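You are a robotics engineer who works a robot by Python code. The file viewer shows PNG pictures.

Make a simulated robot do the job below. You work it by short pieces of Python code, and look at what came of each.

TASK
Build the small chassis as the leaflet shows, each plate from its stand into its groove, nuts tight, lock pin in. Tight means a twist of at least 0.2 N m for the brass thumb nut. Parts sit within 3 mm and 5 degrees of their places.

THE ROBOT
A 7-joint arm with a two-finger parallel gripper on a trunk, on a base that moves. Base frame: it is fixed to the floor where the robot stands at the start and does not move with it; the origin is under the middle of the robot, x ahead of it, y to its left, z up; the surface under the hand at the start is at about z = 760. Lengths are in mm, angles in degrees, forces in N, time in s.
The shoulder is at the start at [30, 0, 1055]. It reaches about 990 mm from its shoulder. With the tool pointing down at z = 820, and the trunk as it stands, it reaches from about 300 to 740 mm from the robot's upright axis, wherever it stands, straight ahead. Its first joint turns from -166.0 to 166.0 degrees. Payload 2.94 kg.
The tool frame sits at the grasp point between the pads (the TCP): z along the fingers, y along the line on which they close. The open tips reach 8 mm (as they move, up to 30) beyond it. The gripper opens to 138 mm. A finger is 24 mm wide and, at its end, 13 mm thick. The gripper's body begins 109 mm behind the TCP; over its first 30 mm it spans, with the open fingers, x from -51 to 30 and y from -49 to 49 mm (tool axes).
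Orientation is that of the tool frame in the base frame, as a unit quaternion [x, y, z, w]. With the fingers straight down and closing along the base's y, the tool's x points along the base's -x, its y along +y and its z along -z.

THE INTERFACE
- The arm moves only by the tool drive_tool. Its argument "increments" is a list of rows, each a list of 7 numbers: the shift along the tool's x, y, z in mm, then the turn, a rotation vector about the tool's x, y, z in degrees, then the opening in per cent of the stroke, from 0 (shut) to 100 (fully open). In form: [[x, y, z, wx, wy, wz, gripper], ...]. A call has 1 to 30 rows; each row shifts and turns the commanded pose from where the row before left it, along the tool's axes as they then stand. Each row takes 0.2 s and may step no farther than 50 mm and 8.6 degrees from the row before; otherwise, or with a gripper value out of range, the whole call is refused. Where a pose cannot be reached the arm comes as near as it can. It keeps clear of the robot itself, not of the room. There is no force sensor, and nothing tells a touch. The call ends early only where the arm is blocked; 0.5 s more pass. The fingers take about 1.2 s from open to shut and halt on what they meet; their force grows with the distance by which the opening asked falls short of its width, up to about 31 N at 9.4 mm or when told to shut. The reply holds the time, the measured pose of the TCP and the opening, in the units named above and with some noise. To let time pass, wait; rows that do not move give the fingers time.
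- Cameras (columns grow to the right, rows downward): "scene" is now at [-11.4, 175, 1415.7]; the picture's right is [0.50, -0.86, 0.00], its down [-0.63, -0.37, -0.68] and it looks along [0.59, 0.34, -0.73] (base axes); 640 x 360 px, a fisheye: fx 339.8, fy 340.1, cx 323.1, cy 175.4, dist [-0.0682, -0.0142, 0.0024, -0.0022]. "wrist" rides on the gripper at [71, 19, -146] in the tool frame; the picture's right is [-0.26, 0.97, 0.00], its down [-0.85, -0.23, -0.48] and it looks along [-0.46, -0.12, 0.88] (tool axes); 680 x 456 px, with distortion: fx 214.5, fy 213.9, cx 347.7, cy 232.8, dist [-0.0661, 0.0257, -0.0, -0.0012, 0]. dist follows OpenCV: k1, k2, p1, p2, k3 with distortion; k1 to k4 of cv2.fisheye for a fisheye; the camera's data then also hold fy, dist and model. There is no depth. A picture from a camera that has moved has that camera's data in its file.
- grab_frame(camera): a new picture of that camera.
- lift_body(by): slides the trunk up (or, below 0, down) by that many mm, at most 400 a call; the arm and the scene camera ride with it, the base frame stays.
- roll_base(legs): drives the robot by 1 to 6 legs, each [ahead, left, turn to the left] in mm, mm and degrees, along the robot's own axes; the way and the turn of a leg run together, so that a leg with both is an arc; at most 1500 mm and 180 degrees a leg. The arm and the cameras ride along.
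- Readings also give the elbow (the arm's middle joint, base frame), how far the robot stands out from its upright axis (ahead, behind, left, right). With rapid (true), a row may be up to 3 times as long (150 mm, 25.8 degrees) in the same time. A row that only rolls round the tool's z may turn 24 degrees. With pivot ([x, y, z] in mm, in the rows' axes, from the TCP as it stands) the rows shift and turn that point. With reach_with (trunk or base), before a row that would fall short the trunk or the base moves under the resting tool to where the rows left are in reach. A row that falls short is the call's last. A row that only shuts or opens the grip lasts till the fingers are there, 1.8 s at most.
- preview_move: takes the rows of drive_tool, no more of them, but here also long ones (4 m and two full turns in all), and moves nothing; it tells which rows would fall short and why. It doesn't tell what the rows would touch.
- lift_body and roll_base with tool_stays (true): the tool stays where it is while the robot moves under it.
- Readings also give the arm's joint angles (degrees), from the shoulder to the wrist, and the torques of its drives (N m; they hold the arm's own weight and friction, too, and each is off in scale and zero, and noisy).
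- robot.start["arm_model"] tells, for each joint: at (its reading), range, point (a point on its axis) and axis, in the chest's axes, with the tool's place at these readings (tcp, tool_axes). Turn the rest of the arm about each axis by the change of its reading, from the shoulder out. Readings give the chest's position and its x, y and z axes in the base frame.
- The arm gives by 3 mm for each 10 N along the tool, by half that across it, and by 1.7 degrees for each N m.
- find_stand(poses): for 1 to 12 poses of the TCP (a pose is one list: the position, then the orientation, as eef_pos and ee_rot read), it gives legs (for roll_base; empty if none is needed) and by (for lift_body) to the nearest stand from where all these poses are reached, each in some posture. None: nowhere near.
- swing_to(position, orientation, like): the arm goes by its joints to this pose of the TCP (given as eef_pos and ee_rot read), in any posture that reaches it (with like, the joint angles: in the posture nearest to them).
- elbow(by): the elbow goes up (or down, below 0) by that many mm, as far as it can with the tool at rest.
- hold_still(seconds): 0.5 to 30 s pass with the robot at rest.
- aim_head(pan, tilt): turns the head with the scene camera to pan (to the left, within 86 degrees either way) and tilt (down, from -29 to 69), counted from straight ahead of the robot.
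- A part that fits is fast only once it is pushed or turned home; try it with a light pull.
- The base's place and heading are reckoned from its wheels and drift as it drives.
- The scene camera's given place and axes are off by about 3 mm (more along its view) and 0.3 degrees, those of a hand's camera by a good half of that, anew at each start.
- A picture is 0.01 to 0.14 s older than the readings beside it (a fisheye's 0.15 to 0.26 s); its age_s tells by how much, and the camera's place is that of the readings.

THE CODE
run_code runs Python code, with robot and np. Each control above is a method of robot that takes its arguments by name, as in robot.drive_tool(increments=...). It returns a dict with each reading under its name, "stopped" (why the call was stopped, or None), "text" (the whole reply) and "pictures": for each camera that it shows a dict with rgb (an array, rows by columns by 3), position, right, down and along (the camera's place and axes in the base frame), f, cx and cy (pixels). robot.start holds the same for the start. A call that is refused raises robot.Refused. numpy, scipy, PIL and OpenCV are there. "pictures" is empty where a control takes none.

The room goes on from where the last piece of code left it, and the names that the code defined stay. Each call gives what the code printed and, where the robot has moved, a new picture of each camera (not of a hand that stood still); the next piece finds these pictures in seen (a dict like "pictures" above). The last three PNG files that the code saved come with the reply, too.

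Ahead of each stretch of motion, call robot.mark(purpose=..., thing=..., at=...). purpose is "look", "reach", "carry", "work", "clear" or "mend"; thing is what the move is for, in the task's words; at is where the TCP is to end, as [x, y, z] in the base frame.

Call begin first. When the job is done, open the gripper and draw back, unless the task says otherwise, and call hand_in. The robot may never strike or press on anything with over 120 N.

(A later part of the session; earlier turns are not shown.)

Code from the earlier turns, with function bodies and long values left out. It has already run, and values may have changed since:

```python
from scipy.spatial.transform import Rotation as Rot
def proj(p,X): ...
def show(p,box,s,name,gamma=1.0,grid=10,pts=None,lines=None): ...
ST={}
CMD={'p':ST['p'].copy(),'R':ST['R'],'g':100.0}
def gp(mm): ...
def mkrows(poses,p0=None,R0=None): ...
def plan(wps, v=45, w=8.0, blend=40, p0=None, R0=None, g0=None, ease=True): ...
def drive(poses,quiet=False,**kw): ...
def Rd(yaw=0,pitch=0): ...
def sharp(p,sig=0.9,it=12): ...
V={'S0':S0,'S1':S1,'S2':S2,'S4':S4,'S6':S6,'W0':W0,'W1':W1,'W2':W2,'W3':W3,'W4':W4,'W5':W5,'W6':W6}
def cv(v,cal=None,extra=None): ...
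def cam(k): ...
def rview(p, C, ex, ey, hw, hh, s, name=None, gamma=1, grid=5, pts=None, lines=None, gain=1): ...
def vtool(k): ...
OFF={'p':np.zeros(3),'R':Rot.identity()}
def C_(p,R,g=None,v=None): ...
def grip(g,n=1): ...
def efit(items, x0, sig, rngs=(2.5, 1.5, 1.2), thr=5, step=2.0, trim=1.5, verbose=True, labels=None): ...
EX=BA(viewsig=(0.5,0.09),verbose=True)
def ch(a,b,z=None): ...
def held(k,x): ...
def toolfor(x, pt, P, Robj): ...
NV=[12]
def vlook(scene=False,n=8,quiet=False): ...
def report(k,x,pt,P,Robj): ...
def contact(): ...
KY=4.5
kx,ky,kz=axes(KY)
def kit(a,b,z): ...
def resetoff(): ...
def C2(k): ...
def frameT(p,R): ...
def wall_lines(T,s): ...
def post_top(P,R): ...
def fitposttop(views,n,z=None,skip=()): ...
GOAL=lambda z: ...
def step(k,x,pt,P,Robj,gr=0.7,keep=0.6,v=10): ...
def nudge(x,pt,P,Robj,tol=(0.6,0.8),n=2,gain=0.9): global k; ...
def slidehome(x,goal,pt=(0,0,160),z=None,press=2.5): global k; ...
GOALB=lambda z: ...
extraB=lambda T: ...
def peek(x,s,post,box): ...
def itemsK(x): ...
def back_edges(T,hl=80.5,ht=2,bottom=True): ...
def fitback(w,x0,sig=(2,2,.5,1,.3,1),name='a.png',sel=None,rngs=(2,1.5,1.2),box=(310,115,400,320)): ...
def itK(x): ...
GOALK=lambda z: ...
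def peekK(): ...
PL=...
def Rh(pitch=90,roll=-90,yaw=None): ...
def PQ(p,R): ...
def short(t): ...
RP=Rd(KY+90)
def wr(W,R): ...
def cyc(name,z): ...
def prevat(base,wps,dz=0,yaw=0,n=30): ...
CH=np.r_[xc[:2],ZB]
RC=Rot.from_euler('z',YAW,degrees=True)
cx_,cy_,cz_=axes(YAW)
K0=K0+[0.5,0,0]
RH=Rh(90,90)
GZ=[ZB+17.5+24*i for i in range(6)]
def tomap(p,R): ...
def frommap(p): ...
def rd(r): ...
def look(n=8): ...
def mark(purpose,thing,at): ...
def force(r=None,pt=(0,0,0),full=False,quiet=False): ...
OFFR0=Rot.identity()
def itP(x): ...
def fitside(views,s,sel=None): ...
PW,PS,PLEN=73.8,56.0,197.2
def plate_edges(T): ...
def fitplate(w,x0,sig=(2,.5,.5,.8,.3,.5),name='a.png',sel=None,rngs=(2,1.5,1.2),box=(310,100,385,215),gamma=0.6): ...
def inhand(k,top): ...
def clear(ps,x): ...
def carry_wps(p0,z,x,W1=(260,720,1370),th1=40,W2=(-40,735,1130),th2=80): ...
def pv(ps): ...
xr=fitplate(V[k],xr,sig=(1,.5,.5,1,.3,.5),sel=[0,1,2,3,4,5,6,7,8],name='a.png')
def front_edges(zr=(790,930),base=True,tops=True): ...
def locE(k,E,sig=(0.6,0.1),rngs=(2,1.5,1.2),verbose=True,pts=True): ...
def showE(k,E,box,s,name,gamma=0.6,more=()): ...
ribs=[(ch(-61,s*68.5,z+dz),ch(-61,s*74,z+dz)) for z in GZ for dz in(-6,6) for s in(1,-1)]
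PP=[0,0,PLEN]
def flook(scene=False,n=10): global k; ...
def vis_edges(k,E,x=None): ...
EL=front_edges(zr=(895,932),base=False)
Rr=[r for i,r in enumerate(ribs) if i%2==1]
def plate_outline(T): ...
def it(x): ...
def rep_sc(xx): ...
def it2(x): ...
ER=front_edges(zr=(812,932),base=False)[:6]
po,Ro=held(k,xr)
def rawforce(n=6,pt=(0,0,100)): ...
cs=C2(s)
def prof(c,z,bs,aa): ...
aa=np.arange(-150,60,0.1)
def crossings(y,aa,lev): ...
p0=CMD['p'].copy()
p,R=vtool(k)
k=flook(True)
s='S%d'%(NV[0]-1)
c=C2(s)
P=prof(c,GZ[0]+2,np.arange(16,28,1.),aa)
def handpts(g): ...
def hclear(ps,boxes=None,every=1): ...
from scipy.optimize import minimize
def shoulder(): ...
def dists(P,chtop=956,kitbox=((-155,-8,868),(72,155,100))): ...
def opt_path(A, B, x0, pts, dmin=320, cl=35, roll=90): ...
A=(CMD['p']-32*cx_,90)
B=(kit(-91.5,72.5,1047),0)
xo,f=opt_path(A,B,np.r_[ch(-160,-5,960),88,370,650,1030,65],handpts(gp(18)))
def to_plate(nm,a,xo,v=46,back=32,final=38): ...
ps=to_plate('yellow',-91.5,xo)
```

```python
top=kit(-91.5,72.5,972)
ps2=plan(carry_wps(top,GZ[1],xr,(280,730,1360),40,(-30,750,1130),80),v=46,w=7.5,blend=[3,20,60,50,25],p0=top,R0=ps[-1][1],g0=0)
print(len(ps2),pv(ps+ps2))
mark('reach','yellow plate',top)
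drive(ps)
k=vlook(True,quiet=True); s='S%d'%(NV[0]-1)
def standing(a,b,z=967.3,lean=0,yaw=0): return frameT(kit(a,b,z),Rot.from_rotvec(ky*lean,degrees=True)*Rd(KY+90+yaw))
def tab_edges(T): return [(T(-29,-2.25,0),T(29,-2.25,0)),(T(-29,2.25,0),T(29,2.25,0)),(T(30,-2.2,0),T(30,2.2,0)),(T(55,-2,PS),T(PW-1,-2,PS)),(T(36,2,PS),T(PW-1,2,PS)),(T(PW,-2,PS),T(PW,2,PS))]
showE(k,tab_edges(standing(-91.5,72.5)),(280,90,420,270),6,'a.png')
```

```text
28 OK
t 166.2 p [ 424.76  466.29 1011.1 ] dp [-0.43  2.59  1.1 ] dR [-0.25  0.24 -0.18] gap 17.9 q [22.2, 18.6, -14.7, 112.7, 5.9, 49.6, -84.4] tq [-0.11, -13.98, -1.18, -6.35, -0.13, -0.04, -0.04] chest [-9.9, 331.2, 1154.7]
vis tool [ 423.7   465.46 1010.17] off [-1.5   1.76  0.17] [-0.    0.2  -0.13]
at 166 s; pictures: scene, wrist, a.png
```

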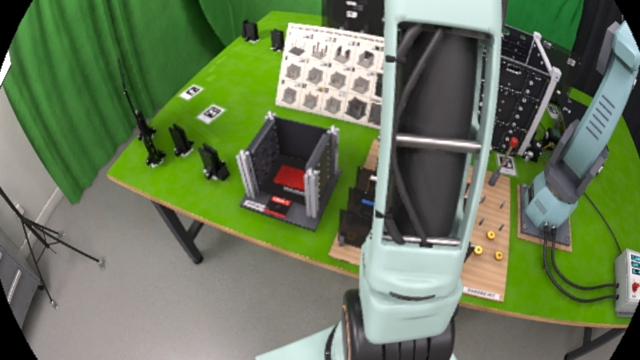

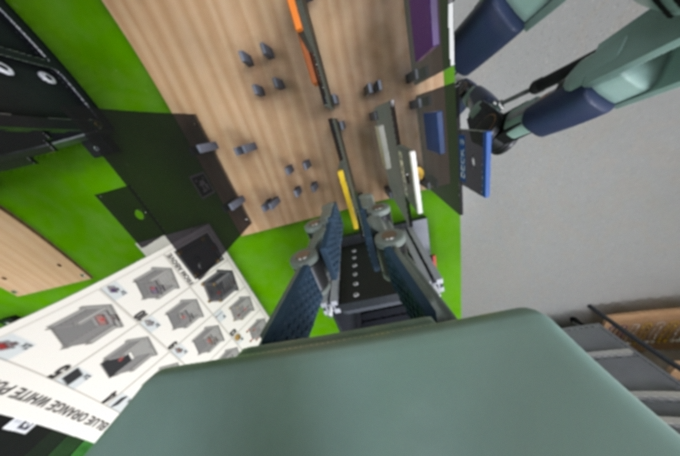

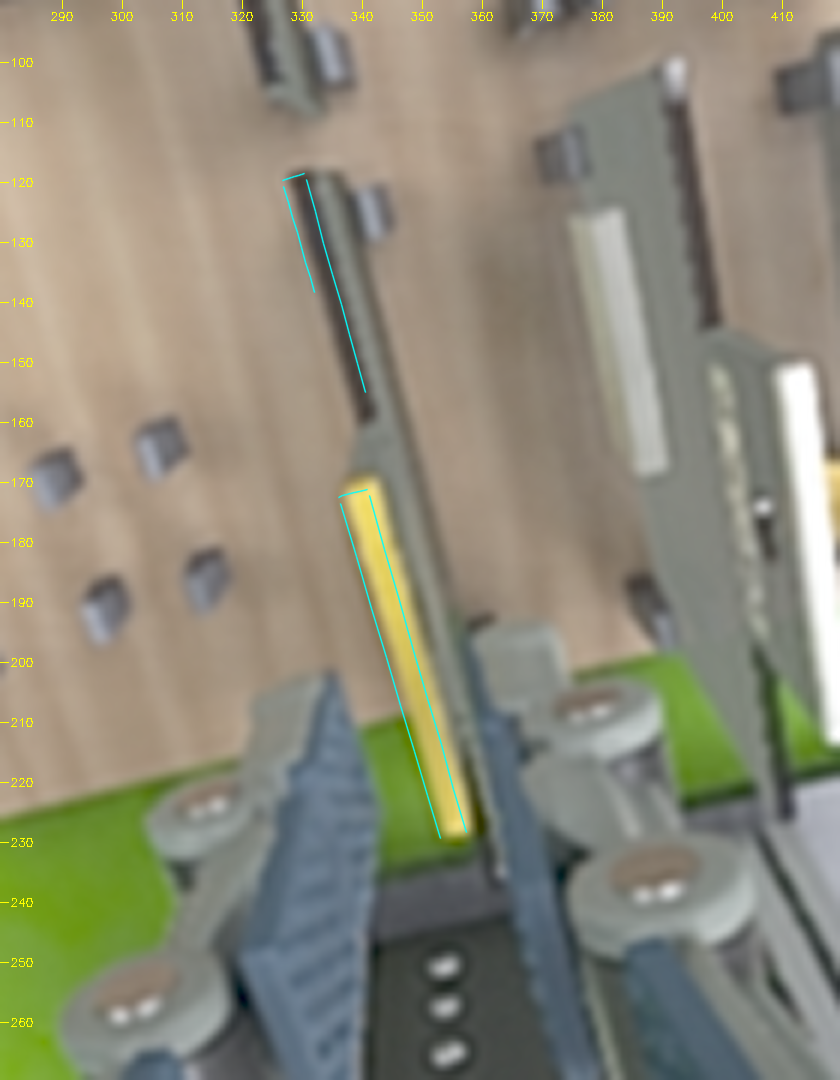

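```python
def fit_tab(k,a,b):
    c=C2(k); x=efit(lambda x:[(c,A,B) for A,B in tab_edges(standing(x[0],x[1],x[2],x[3]))+[(lambda T:(T(-30,-2.2,0),T(-30,2.2,0)))(standing(x[0],x[1],x[2],x[3]))]],[a,b,967.3,0],(3,3,0.3,0.5),rngs=(3,2,1.2),trim=1.0); return x
def grasp(nm,a0):
    global k
    xt=fit_tab(k,a0,PL[nm][1]); top=kit(0.6*xt[0]+0.4*a0,xt[1],972)
    mark('reach',nm+' plate',top)
    drive(plan([C_(top,RP,gp(14),18)])+[C_(top,RP,0)],quiet=True); grip(0); contact(); force()
    k=vlook(False,quiet=True); x0=inhand(k,kit(xt[0],xt[1],967.3)); x0[1]=0.3; print('x0',x0)
    return fitplate(V[k],x0)
xy=grasp('yellow',-91.5)
```

```text
fit [-92.8   71.8  967.27  -0.17] +- [0.09 0.21 0.28 0.11]
  edge res [0.2, -0.4, 0.4, -0.1, 0.1, -0.3, -0.0]
t 168.4 p [426.69 462.26 971.3 ] dp [ 0.72  1.08 -0.53] dR [ 0.09 -0.04 -0.23] gap 4.5 q [23.6, 22.3, -13.8, 115.2, 7.5, 43.0, -86.4] tq [0.06, -14.47, -1.4, -6.27, -0.02, 0.03, -0.03] chest [-9.9, 331.2, 1154.7]
force on tool (chassis axes) [-0.1 -0.1 -1.2] moment [-0.   -0.05  0.01] dtq [-0.03 -0.21 -0.05 -0.44  0.04  0.05  0.01]
vis tool [425.21 461.   971.82] off [-0.76 -0.17 -0.01] [ 0.08 -0.07 -0.22]
x0 [-1.98  0.3   4.51 -0.28  0.06  0.06]
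fit [-1.44  0.27  4.67 -0.56 -0.07 -0.27] +- [0.21 0.12 0.47 0.06 0.13 0.13]
  edge res [0.1, -0.7, 0.2, 0.0, 0.1, -0.5, 0.0, 0.1, 0.8]
at 168 s; pictures: scene, wrist, a.png
```

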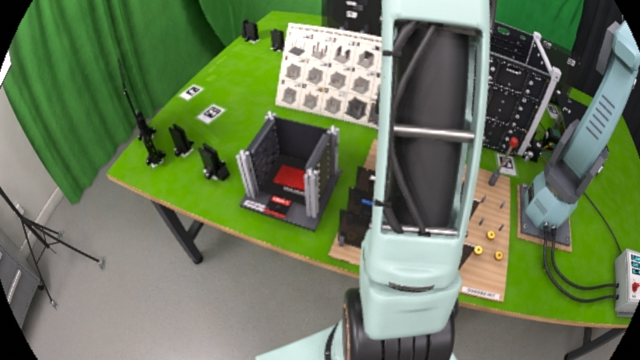

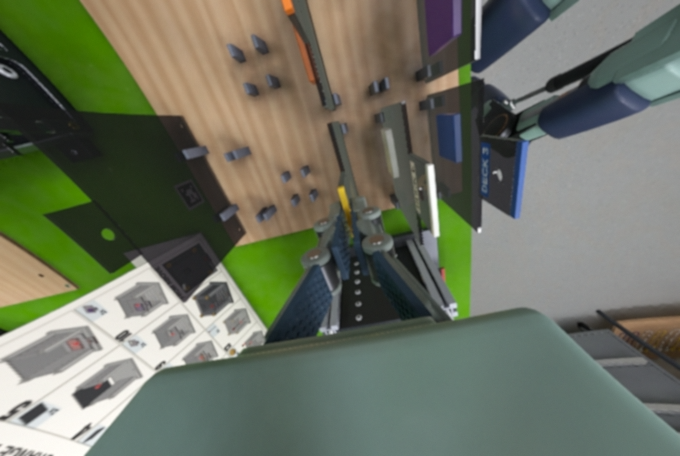

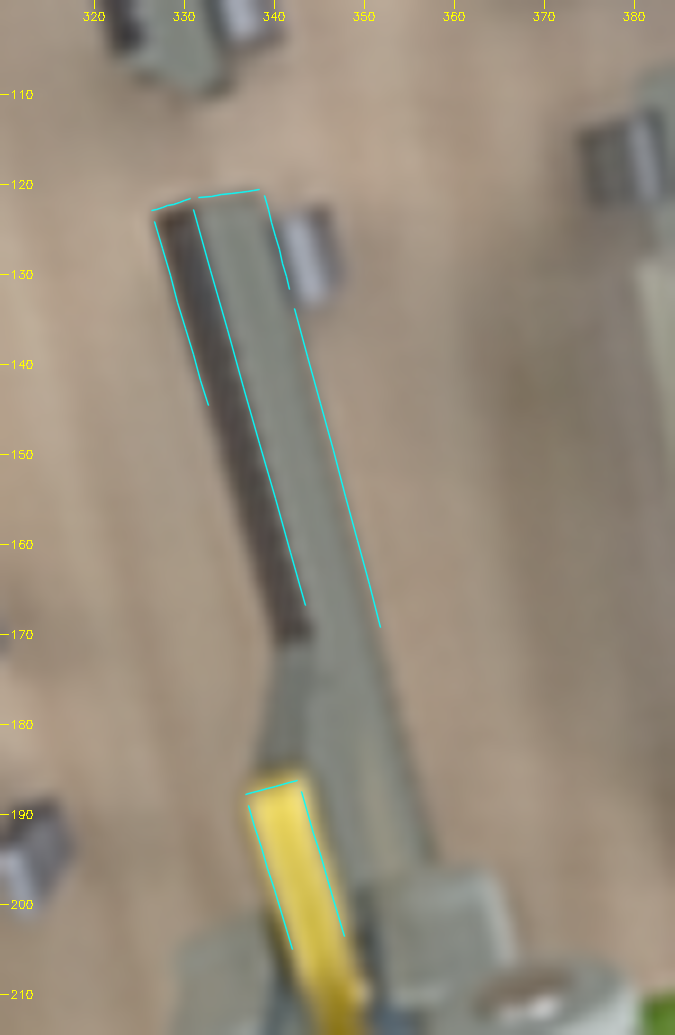

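```python
def levelx(x):
    x=np.array(x,float).copy(); x[3]=-1.23; x[1]=0.36; return x
def platepts(x): return np.array([x[:3]+[a,0,b] for a in np.linspace(-74,74,5) for b in np.linspace(56,197,5)])
def carry_plan(x,z,lead=-100):
    p0=CMD['p'].copy(); resetoff()
    pe,Re=toolfor(x,PP,ch(lead,0,z),RH)
    A=(np.r_[p0[:2],1198],0); B=(np.r_[(pe-16*cx_)[:2],z+45],90)
    xo,f=opt_path(A,B,np.r_[430,700,1160,40,200,740,1060,80],np.vstack([handpts(gp(4)),platepts(x)]),dmin=330,cl=35)
    print(xo,f)
    wps=[(p0+[0,0,45],None,0,24),(A[0],None,0,42),(xo[:3],Rh(xo[3],90),0),(xo[4:7],Rh(xo[7],90),0),(B[0],Re,0),(pe+LOFF,Re,0,20)]
    return plan(wps,v=46,w=7.5,blend=[3,20,60,50,20])
LOFF=np.array([-2.5,0.5,0.3])
xy=levelx(xy); ps=carry_plan(xy,GZ[1]); print(len(ps),pv(ps)); clear(ps,xy)
```

```text
[ 361.6   500.66 1229.22    5.58  -94.69  625.97 1118.79   48.37] 51.55414873426305
29 ('18', "the arm would meet the robot's body", '10.0')
[426. 461. 984.] far [427. 461. 784.] chassis 75 kit 0
[ 426.  461. 1007.] far [427. 461. 807.] chassis 75 kit 0
[ 426.  461. 1042.] far [427. 461. 842.] chassis 75 kit 0
[ 426.  461. 1084.] far [427. 461. 884.] chassis 75 kit 0
[ 426.  461. 1125.] far [427. 461. 925.] chassis 75 kit 0
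[ 426.  461. 1167.] far [427. 461. 967.] chassis 75 kit 0
[ 416.  467. 1202.] far [ 420.  467. 1002.] chassis 81 kit 32
[ 381.  488. 1219.] far [ 395.  489. 1019.] chassis 76 kit 50
[ 342.  505. 1223.] far [ 367.  507. 1025.] chassis 71 kit 55
[ 299.  518. 1214.] far [ 339.  521. 1018.] chassis 61 kit 48
[ 257.  530. 1204.] far [ 310.  534. 1011.] chassis 56 kit 41
[ 214.  541. 1193.] far [ 280.  546. 1005.] chassis 66 kit 35
[ 171.  553. 1183.] far [ 250.  559. 1000.] chassis 86 kit 43
[ 128.  565. 1173.] far [220. 572. 995.] chassis 110 kit 65
[  85.  577. 1162.] far [190. 584. 992.] chassis 138 kit 92
[  43.  588. 1152.] far [158. 597. 989.] chassis 166 kit 121
[  -0.  600. 1142.] far [127. 610. 987.] chassis 196 kit 153
[ -43.  612. 1131.] far [ 94. 622. 986.] chassis 227 kit 186
[ -73.  623. 1116.] far [ 74. 634. 981.] chassis 246 kit 207
[ -73.  633. 1089.] far [ 87. 645. 970.] chassis 231 kit 196
[ -48.  641. 1053.] far [123. 654. 952.] chassis 193 kit 164
[ -23.  650. 1017.] far [159. 663. 934.] chassis 157 kit 135
[  3. 658. 980.] far [193. 672. 918.] chassis 123 kit 112
[ 29. 667. 944.] far [224. 681. 902.] chassis 90 kit 97
[ 55. 675. 907.] far [253. 690. 887.] chassis 61 kit 93
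[ 80. 683. 871.] far [279. 698. 872.] chassis 34 kit 98
[ 89. 685. 849.] far [289. 700. 853.] chassis 24 kit 99
[ 95. 686. 830.] far [295. 701. 834.] chassis 19 kit 100
[ 98. 686. 820.] far [297. 701. 825.] chassis 16 kit 100
at 168 s; pictures: scene, wrist
```

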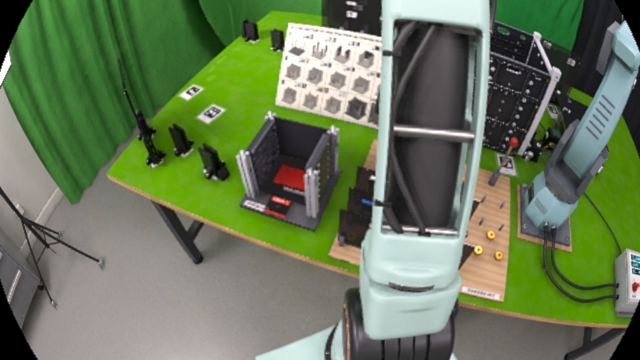

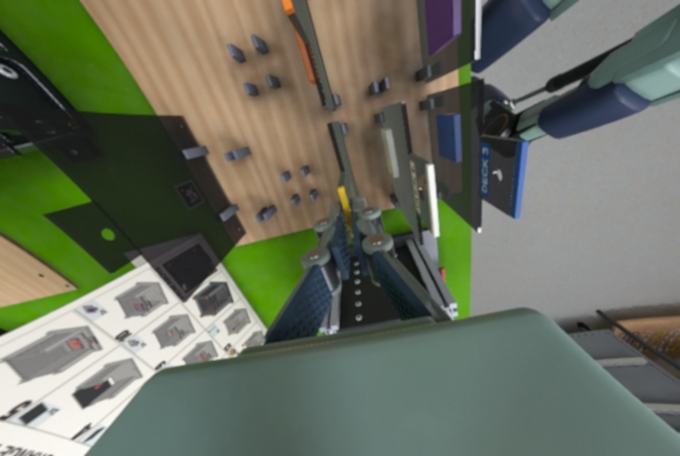

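```python
for n in ['W61','W63','W64','W65','W66','W67','W68','W69','W70']:
    if n in V:
        p,R=vtool(n); cp,cR=V[n]['cmd']; print(n,RC.inv().apply(p-cp),RC.inv().apply((R*cR.inv()).as_rotvec(degrees=True)))
print(OFFR0.as_rotvec(degrees=True))
def leveloff(): OFF['p']=RC.apply([4.0,-0.3,-1.3]); OFF['R']=Rot.from_rotvec(RC.apply([-0.1,0.1,0.0]),degrees=True)
def carry_plan(x,z,lead=-100,W1=(280,730,1360),th1=40,W2=(-30,750,1130),th2=80):
    p0=CMD['p'].copy(); leveloff(); pe,Re=toolfor(x,PP,ch(lead,0,z),RH)
    wps=[(p0+[0,0,45],None,0,24),(np.r_[p0[:2],1198],None,0,42),C_(wr(W1,Rh(th1,90)),Rh(th1,90),0),C_(wr(W2,Rh(th2,90)),Rh(th2,90),0),C_(np.r_[(pe-16*cx_)[:2],max(z+40,965)],Re,0),C_(pe,Re,0,32)]
    return plan(wps,v=46,w=7.5,blend=[3,20,60,50,25])
ps=carry_plan(xy,GZ[1]); print(len(ps),pv(ps)); clear(ps,xy)
```

```text
W61 [ 3.89 -0.22 -2.28] [-0.01  0.03  0.32]
W63 [ 4.51 -2.08 -0.97] [-0.25  0.07  0.25]
W64 [ 5.04 -1.91 -0.89] [-0.37  0.29  0.35]
W65 [ 4.38 -0.01  0.4 ] [-0.13  0.22 -0.3 ]
W66 [ 3.84 -0.38  0.74] [-0.17  0.14 -0.25]
W67 [ 2.64 -0.57  1.04] [-0.26  0.06 -0.16]
W68 [ 4.75 -1.33  1.79] [-0.3  -0.13 -0.23]
W69 [ 2.62 -1.56  0.13] [-0.37  0.08  0.02]
W70 [ 2.88 -1.14  0.44] [-0.43  0.01  0.03]
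[0. 0. 0.]
28 OK
[426. 461. 984.] far [427. 461. 784.] chassis 75 kit 0
[ 426.  461. 1008.] far [427. 461. 808.] chassis 75 kit 0
[ 426.  461. 1043.] far [427. 461. 843.] chassis 75 kit 0
[ 426.  461. 1084.] far [427. 461. 884.] chassis 75 kit 0
[ 426.  461. 1126.] far [427. 461. 926.] chassis 75 kit 0
[ 426.  461. 1168.] far [427. 461. 968.] chassis 75 kit 0
[ 427.  475. 1195.] far [434. 475. 995.] chassis 72 kit 26
[ 431.  519. 1189.] far [460. 521. 991.] chassis 37 kit 37
[ 435.  564. 1182.] far [486. 568. 988.] chassis 30 kit 63
[ 439.  609. 1174.] far [511. 615. 988.] chassis 34 kit 91
[ 443.  654. 1167.] far [535. 662. 990.] chassis 53 kit 120
[ 446.  699. 1160.] far [557. 707. 994.] chassis 77 kit 158
[ 435.  731. 1151.] far [564. 741. 998.] chassis 88 kit 179
[ 408.  748. 1140.] far [ 556.  759. 1005.] chassis 85 kit 185
[ 368.  753. 1127.] far [ 532.  766. 1013.] chassis 74 kit 180
[ 327.  758. 1114.] far [ 505.  772. 1022.] chassis 69 kit 180
[ 287.  763. 1101.] far [ 475.  778. 1033.] chassis 76 kit 182
[ 247.  765. 1087.] far [ 442.  780. 1044.] chassis 87 kit 186
[ 211.  757. 1066.] far [ 408.  772. 1038.] chassis 81 kit 175
[ 178.  739. 1041.] far [ 376.  754. 1021.] chassis 64 kit 155
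[ 144.  721. 1016.] far [ 344.  735. 1004.] chassis 47 kit 135
[111. 702. 990.] far [311. 717. 987.] chassis 30 kit 116
[ 85. 687. 963.] far [284. 702. 968.] chassis 31 kit 101
[ 84. 685. 932.] far [284. 700. 937.] chassis 29 kit 99
[ 88. 685. 901.] far [287. 700. 905.] chassis 26 kit 99
[ 91. 686. 869.] far [291. 700. 874.] chassis 22 kit 99
[ 95. 686. 837.] far [294. 701. 842.] chassis 19 kit 99
[ 97. 686. 821.] far [296. 701. 826.] chassis 17 kit 99
at 168 s; pictures: scene, wrist
```

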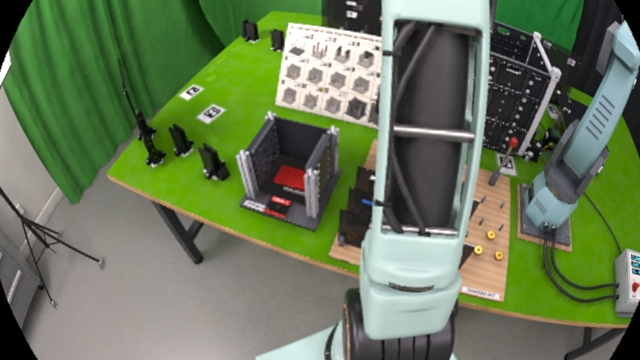

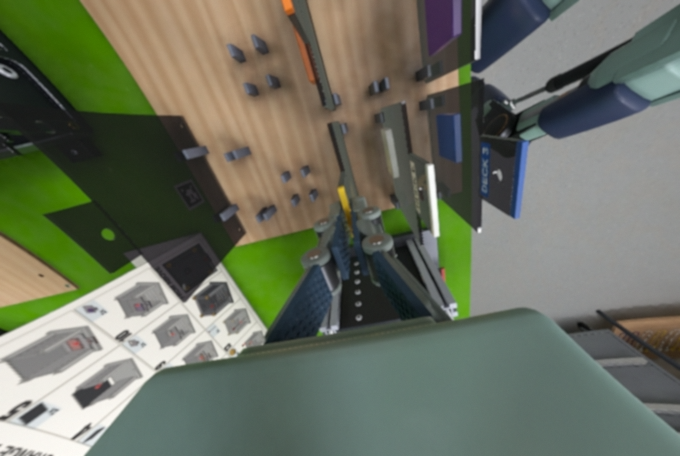

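```python
ps=carry_plan(xy,GZ[1],lead=-96,W1=(280,730,1368)); assert pv(ps)=='OK'
mark('carry','yellow plate',ch(-128,0,GZ[1]))
drive(ps); contact(); force(pt=(0,0,200))
def occluded(k,x,X):
    # is the world point X hidden by the held plate or the fingers?
    c=cam(k); po,Ro=held(k,x); o=Ro.inv().apply(c['position']-po); d=Ro.inv().apply(X-c['position'])
    for t in np.linspace(0,0.985,140):
        q=o+t*d
        if abs(q[1])<4.5 and ((abs(q[0])<33 and -3<q[2]<PS) or (abs(q[0])<PW+3 and PS-3<q[2]<PLEN+3)): return True
        if abs(q[0])<17 and ((abs(q[1])<20 and -10<q[2]<26) or (abs(q[1])<30 and -110<q[2]<=-5)): return True
    return False
def chassis_edges(k,x,done=0):
    E=[]
    for z0 in range(785,930,24): E+=front_edges(zr=(z0,min(z0+22,934)),base=False,tops=False)
    E+=[e for e in front_edges(base=False) if abs(e[0][2]-e[1][2])<1]
    E+=[r for i,r in enumerate(ribs) if i>=4*done]
    return [e for e in E if not any(occluded(k,x,e[0]+t*(e[1]-e[0])) for t in (0,.5,1))]
def locfront(x,i,lead,name='a.png',refit=True,scene=True):
    global k,po,Ro,cs
    k=flook(scene); s='S%d'%(NV[0]-1); EX[k]=np.array([2.0,0,1.3,0,-.1,-.1])
    if refit: x=fitplate(V[k],x,sig=(.3,.2,.2,.4,.15,.2),name='c.png')
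    E=chassis_edges(k,x,i); V[k].setdefault('cache',{}); x0=EX[k].copy()
    EX[k]=efit(lambda e:[(c,A,B) for c in [cv(V[k],None,e)] for A,B in E],x0,np.repeat((1.2,0.17),3),rngs=(2.5,1.5,1.2),trim=1.0,verbose=False); print('EX',EX[k],len(E))
    report(k,x,PP,ch(lead,0,GZ[i]),RH); po,Ro=held(k,x); c=cam(k); uv=proj(c,np.array([p for e in E for p in e])); lo=uv.min(0)-12; hi=uv.max(0)+12
    box=(int(lo[0]),int(lo[1]),int(max(hi[0],375)),int(hi[1])); showE(k,E,box,int(1100/(box[3]-box[1])),name,0.6,more=plate_edges(frameT(po,Ro)))
    if scene:
        cs=C2(s)
        if lead<-60: xx=efit(it,np.zeros(4),(3,3,1,1),rngs=(1.5,1.2,1.0)); rep_sc(xx)
        rview(sharp(cs,.9,10),ch(min(lead-40,-30),0,GZ[i]+2),-cy_,cx_,115,130,3.5,'b.png',0.7,10)
    return x
xy=locfront(xy,1,-96)
```

```text
t 174.5 p [101.32 684.13 817.2 ] dp [ 0.82 -2.14 -4.28] dR [-0.21  0.5  -0.01] gap 4.5 q [-66.2, 83.0, 3.6, 103.1, -67.2, 91.8, 97.2] tq [0.51, -17.84, -1.67, 0.8, 0.25, 2.14, 0.01] chest [-10.3, 331.9, 1152.7]
force on tool (chassis axes) [ 0.9  0.2 -1.2] moment [-0.06  0.03 -0.14] dtq [ 0.42  0.22  0.5   0.39 -0.    0.67  0.1 ]
fit [-1.41 -0.45  4.55 -1.57  0.04 -0.2 ] +- [0.2  0.09 0.2  0.04 0.1  0.12]
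  edge res [0.2, 0.0, None, -0.2, -0.1, -0.4, 0.1, -0.0, -0.2]
EX [ 3.52 -0.08  1.4  -0.03 -0.1  -0.11] 35
err (chassis axes) [ 0.95 -2.85 -3.39] tilt [-0.03  0.73 -0.19]
fit [-0.85  2.02 -0.26 -0.27] +- [0.2  0.42 0.19 0.19]
  edge res [0.0, -0.0, 0.1, -0.0, 0.3]
lead [-95.91  -1.72  38.11] tab [-293.08   -0.18   40.6 ]
at 174 s; pictures: scene, wrist, c.png, a.png, b.png
```

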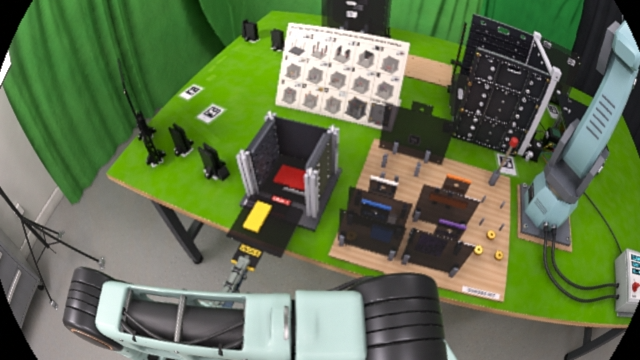

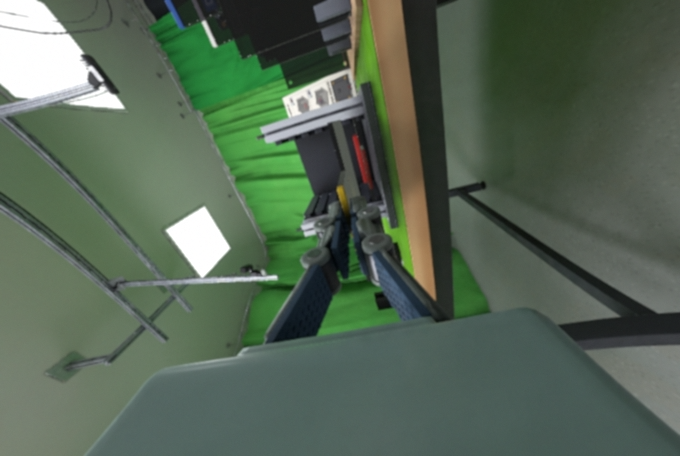

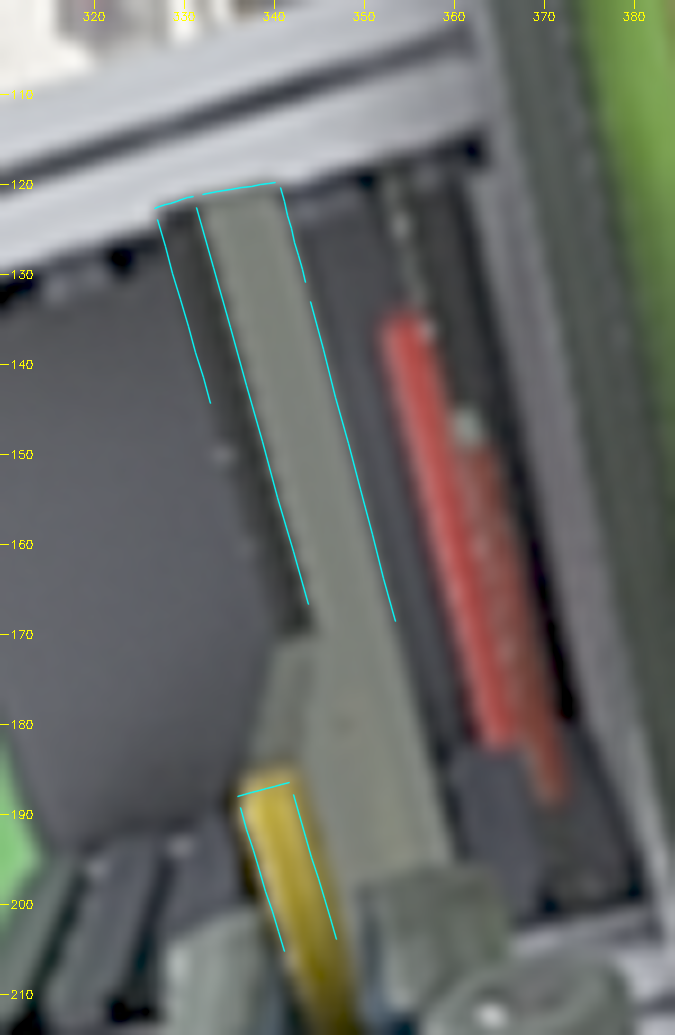

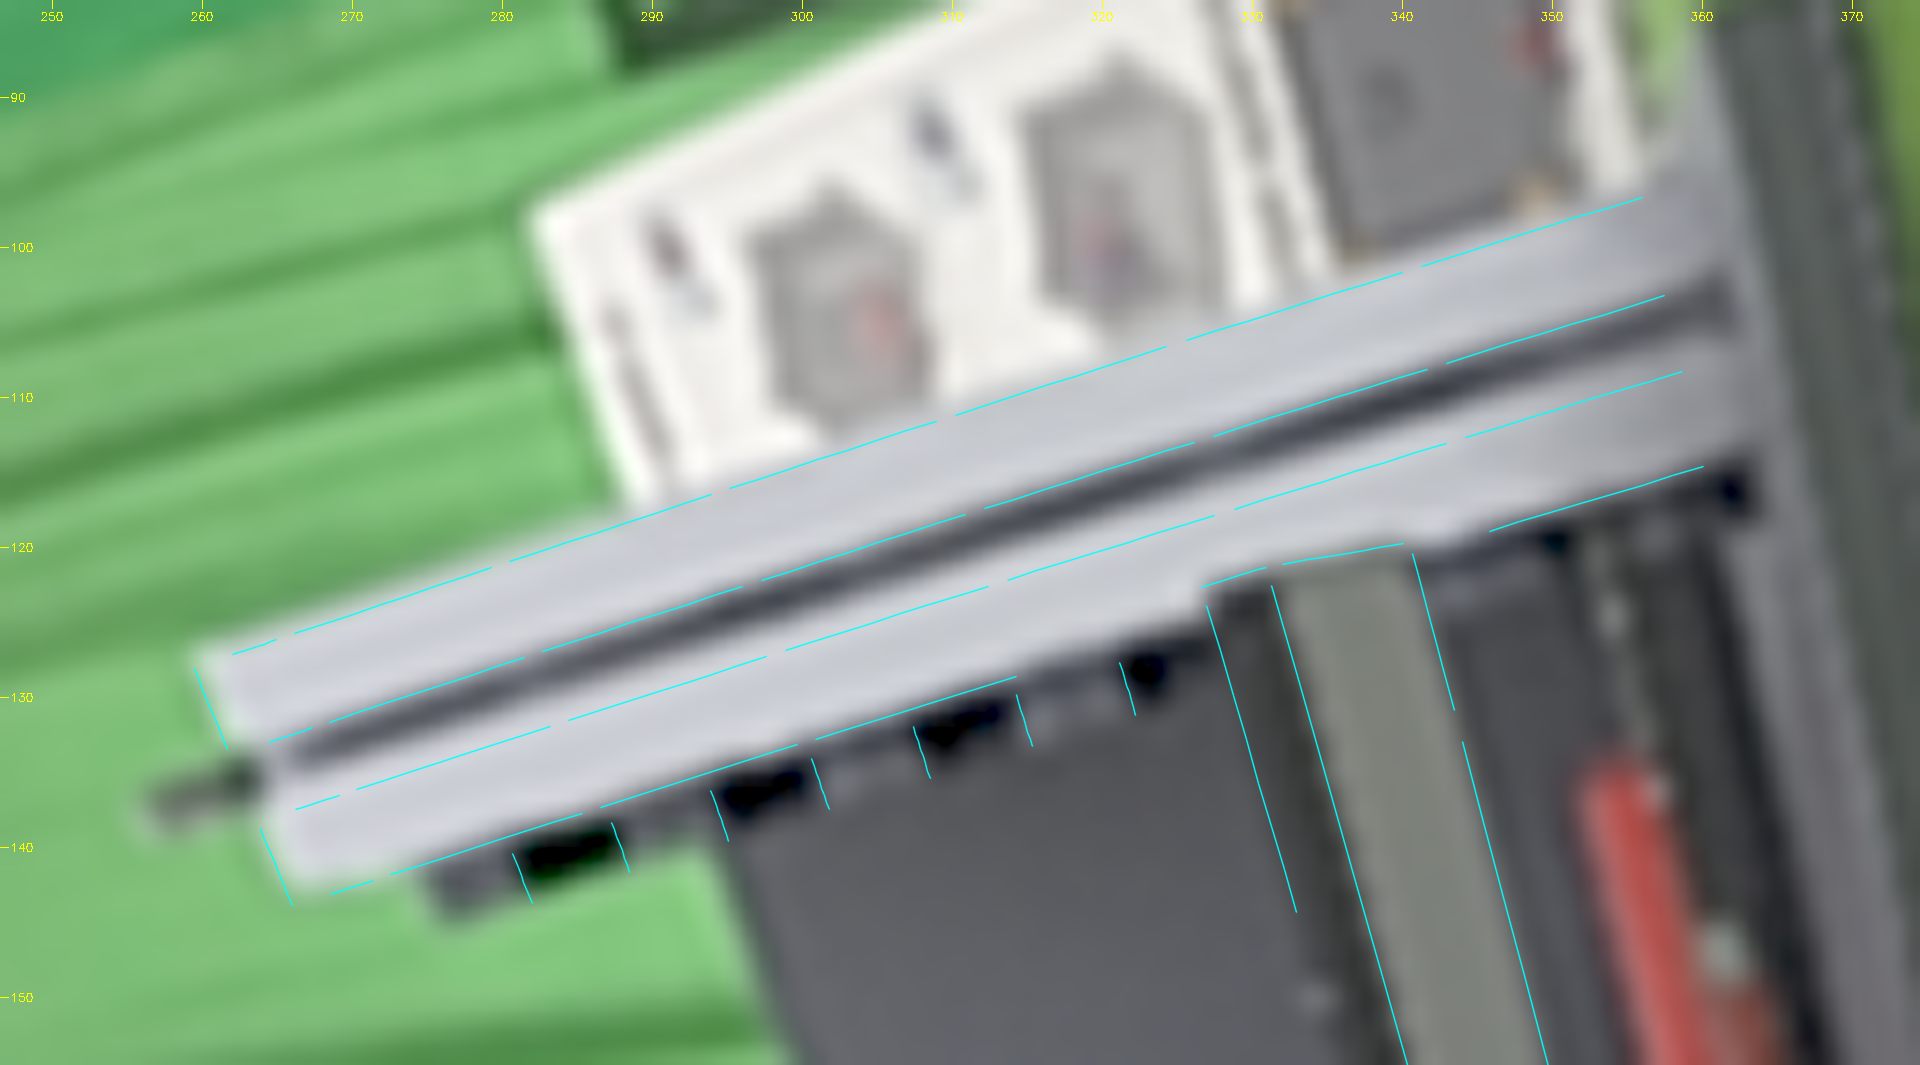

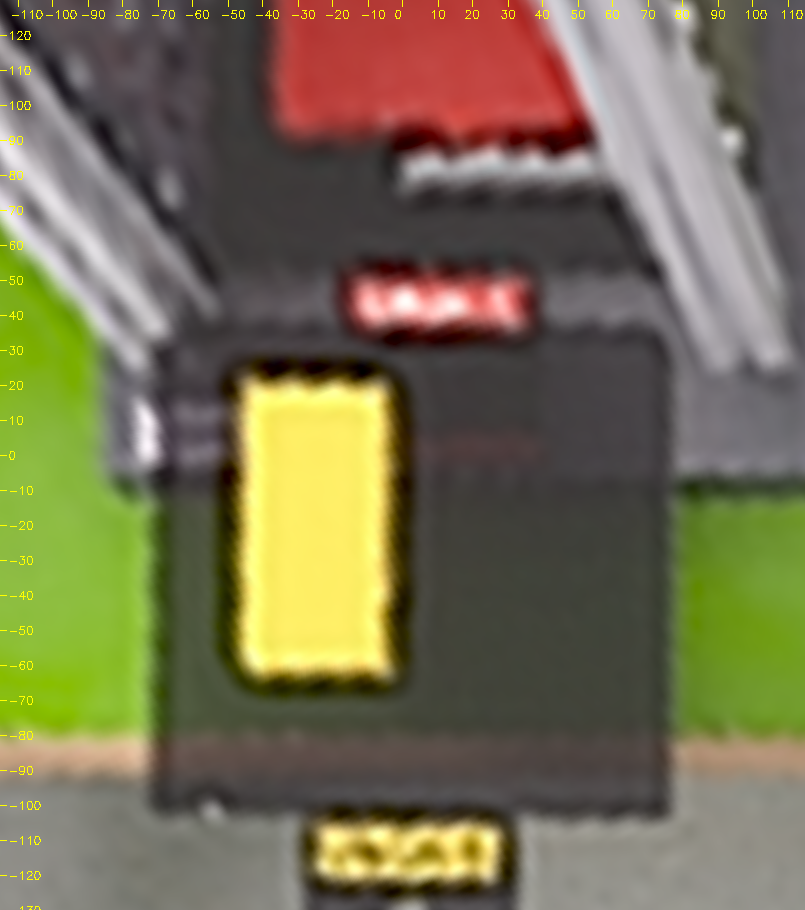

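```python
def enter(x,i,lead0,lead1=-70,bias=0.9,wabs=0.5):
    EX[k][:3]+=bias*cy_
    p,R=vtool(k); cp,cR=V[k]['cmd']; o=RC.inv().apply(p-cp); oR=RC.inv().apply((R*cR.inv()).as_rotvec(degrees=True)); print('off now',o,oR)
    o=(1-wabs)*o+wabs*FWD[0]; oR=(1-wabs)*oR+wabs*FWD[1]; OFF['p']=RC.apply(o); OFF['R']=Rot.from_rotvec(RC.apply(oR),degrees=True)
    pe,Re=toolfor(x,PP,ch(lead0+5,0,GZ[i]-0.2),RH)
    return plan([C_(pe,Re,0,7),C_(pe+(lead1-lead0-5)*cx_,Re,0,10)],blend=3)
FWD=(np.array([4.8,-0.9,-0.9]),np.array([-0.3,0.18,0.1]))
ps=enter(xy,1,-95); print(RC.inv().apply(ps[-1][0]-CMD['p']),RC.inv().apply((ps[-1][1]*CMD['R'].inv()).as_rotvec(degrees=True)))
drive(ps); contact(); force(pt=(0,0,200))
xy=locfront(xy,1,-70,refit=False)
```

```text
off now [ 5.1  -1.56 -2.97] [-0.2   0.49 -0.07]
[25.19  0.96 -0.4 ] [ 0.08 -0.57  0.1 ]
t 175.5 p [126.62 689.77 816.7 ] dp [ 1.07  0.66 -4.38] dR [-0.31  0.27 -0.22] gap 4.5 q [-64.8, 83.4, 1.3, 103.9, -69.1, 90.3, 97.5] tq [-0.05, -17.3, -2.55, 0.63, 0.26, 2.15, -0.02] chest [-10.3, 332.0, 1152.6]
force on tool (chassis axes) [ 1.   0.1 -1.1] moment [-0.05  0.08 -0.09] dtq [-0.14  0.65  0.08  0.11 -0.    0.68  0.07]
EX [ 2.89 -0.65  1.19  0.1  -0.07 -0.17] 36
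err (chassis axes) [-1.13 -0.35  1.3 ] tilt [ 0.18 -0.29 -0.12]
fit [-2.11  1.86 -0.25 -0.33] +- [0.21 0.4  0.18 0.19]
  edge res [0.0, 0.0, None, 0.0, 0.0]
lead [-73.25   0.65  42.8 ] tab [-270.45    1.91   41.82]
at 176 s; pictures: scene, wrist, a.png, b.png
```

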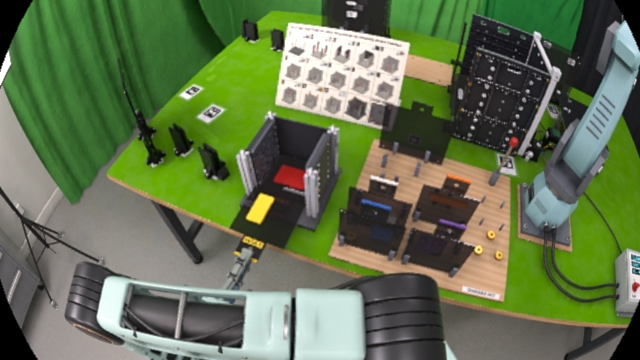

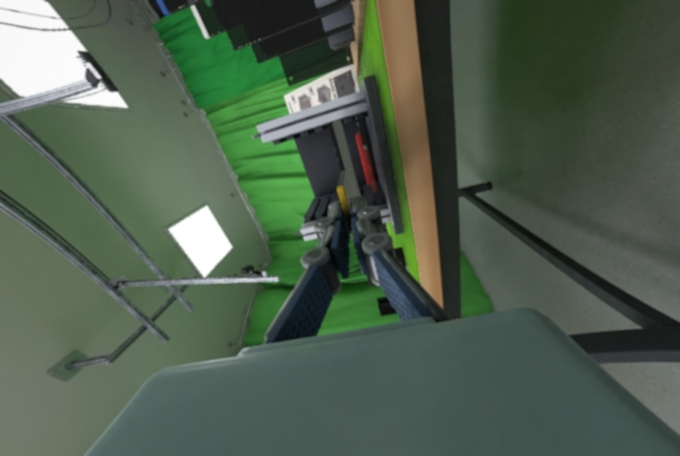

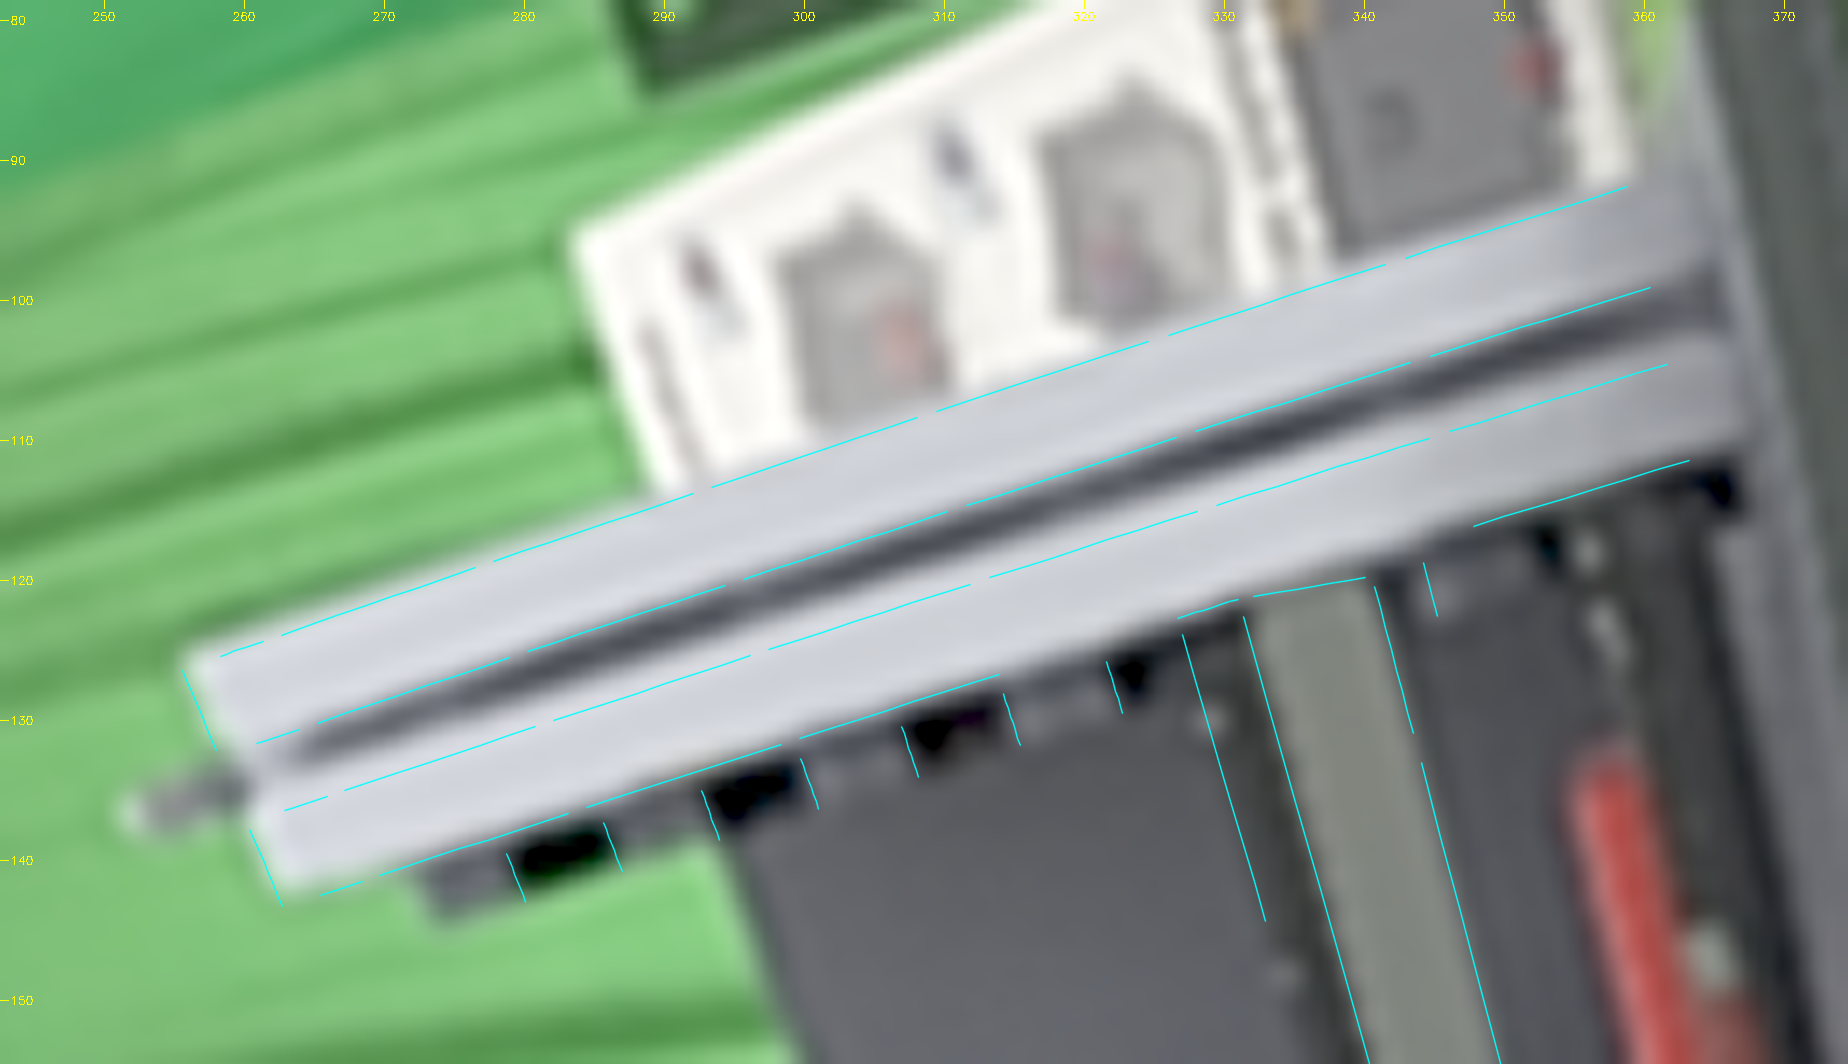

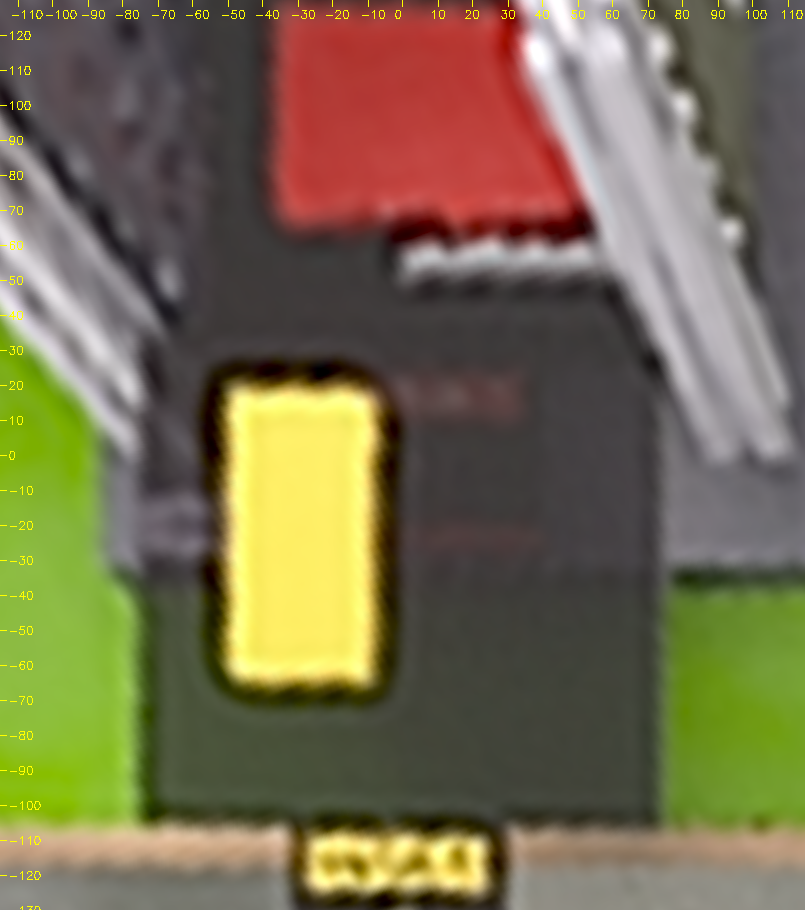

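```python
def slide(x,i,lead,dz1=0,db1=0,dz2=-1.0,db2=-1.0,to=65):
    p1=CMD['p']+RC.apply([8,db1,dz1]); p2=p1+20*cx_
    drive(plan([(p1,None,0,8),(p2,None,0,10)],blend=3,ease=False),quiet=True); contact(); f=force(pt=(0,0,200))
    assert f[0]>-4, 'resistance'
    drive(plan([(p2+RC.apply([to-lead-28,db2,dz2]),None,0,18)])); contact(); force(pt=(0,0,100))
def locin(x,i,lead,name='a.png',scene=True):
    global k,po,Ro,cs
    k=flook(scene); s='S%d'%(NV[0]-1); EX[k]=np.array([2.7,0.5,1.7,0,-.12,-.25])
    E=chassis_edges(k,x,i+1); V[k].setdefault('cache',{}); x0=EX[k].copy()
    EX[k]=efit(lambda e:[(c,A,B) for c in [cv(V[k],None,e)] for A,B in E],x0,np.repeat((1.2,0.17),3),rngs=(3,2,1.5,1.2),trim=1.0,verbose=False); print('EX',EX[k],len(E))
    report(k,x,PP,ch(lead,0,GZ[i]),RH); report(k,x,[0,0,0],ch(lead-PLEN,0,GZ[i]),RH); po,Ro=held(k,x); c=cam(k)
    showE(k,E,(150,40,450,320),3,name,0.6,more=plate_edges(frameT(po,Ro)))
    if scene: cs=C2(s); rview(sharp(cs,.9,10),ch(-60,0,GZ[i]+2),-cy_,cx_,115,90,4,'b.png',0.7,10)
slide(xy,1,-71.5,dz1=-0.5,db1=-0.3)
locin(xy,1,65)
```

```text
force on tool (chassis axes) [ 0.8  0.  -2.6] moment [-0.1   0.03 -0.03] dtq [ 0.07 -0.29 -0.67  0.25  0.14  1.27  0.12]
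t 178.9 p [261.51 698.86 816.8 ] dp [-0.25  0.75 -2.78] dR [-0.03  0.21  0.18] gap 4.5 q [-55.1, 85.0, -10.0, 108.0, -82.3, 80.0, 101.6] tq [0.17, -17.62, -5.29, 1.41, 0.91, 2.35, -0.01] chest [-10.0, 332.4, 1154.9]
force on tool (chassis axes) [ 1.4  1.1 -2.4] moment [-0.06  0.03 -0.05] dtq [ 0.08 -0.09 -0.42  0.57  0.5   0.9   0.08]
EX [ 0.91  0.15  1.4   0.02 -0.04 -0.26] 38
err (chassis axes) [-1.6  -1.22  0.12] tilt [ 0.07 -0.16  0.11]
err (chassis axes) [-1.6  -1.61 -0.44] tilt [ 0.07 -0.16  0.11]
at 179 s; pictures: scene, wrist, a.png, b.png
```

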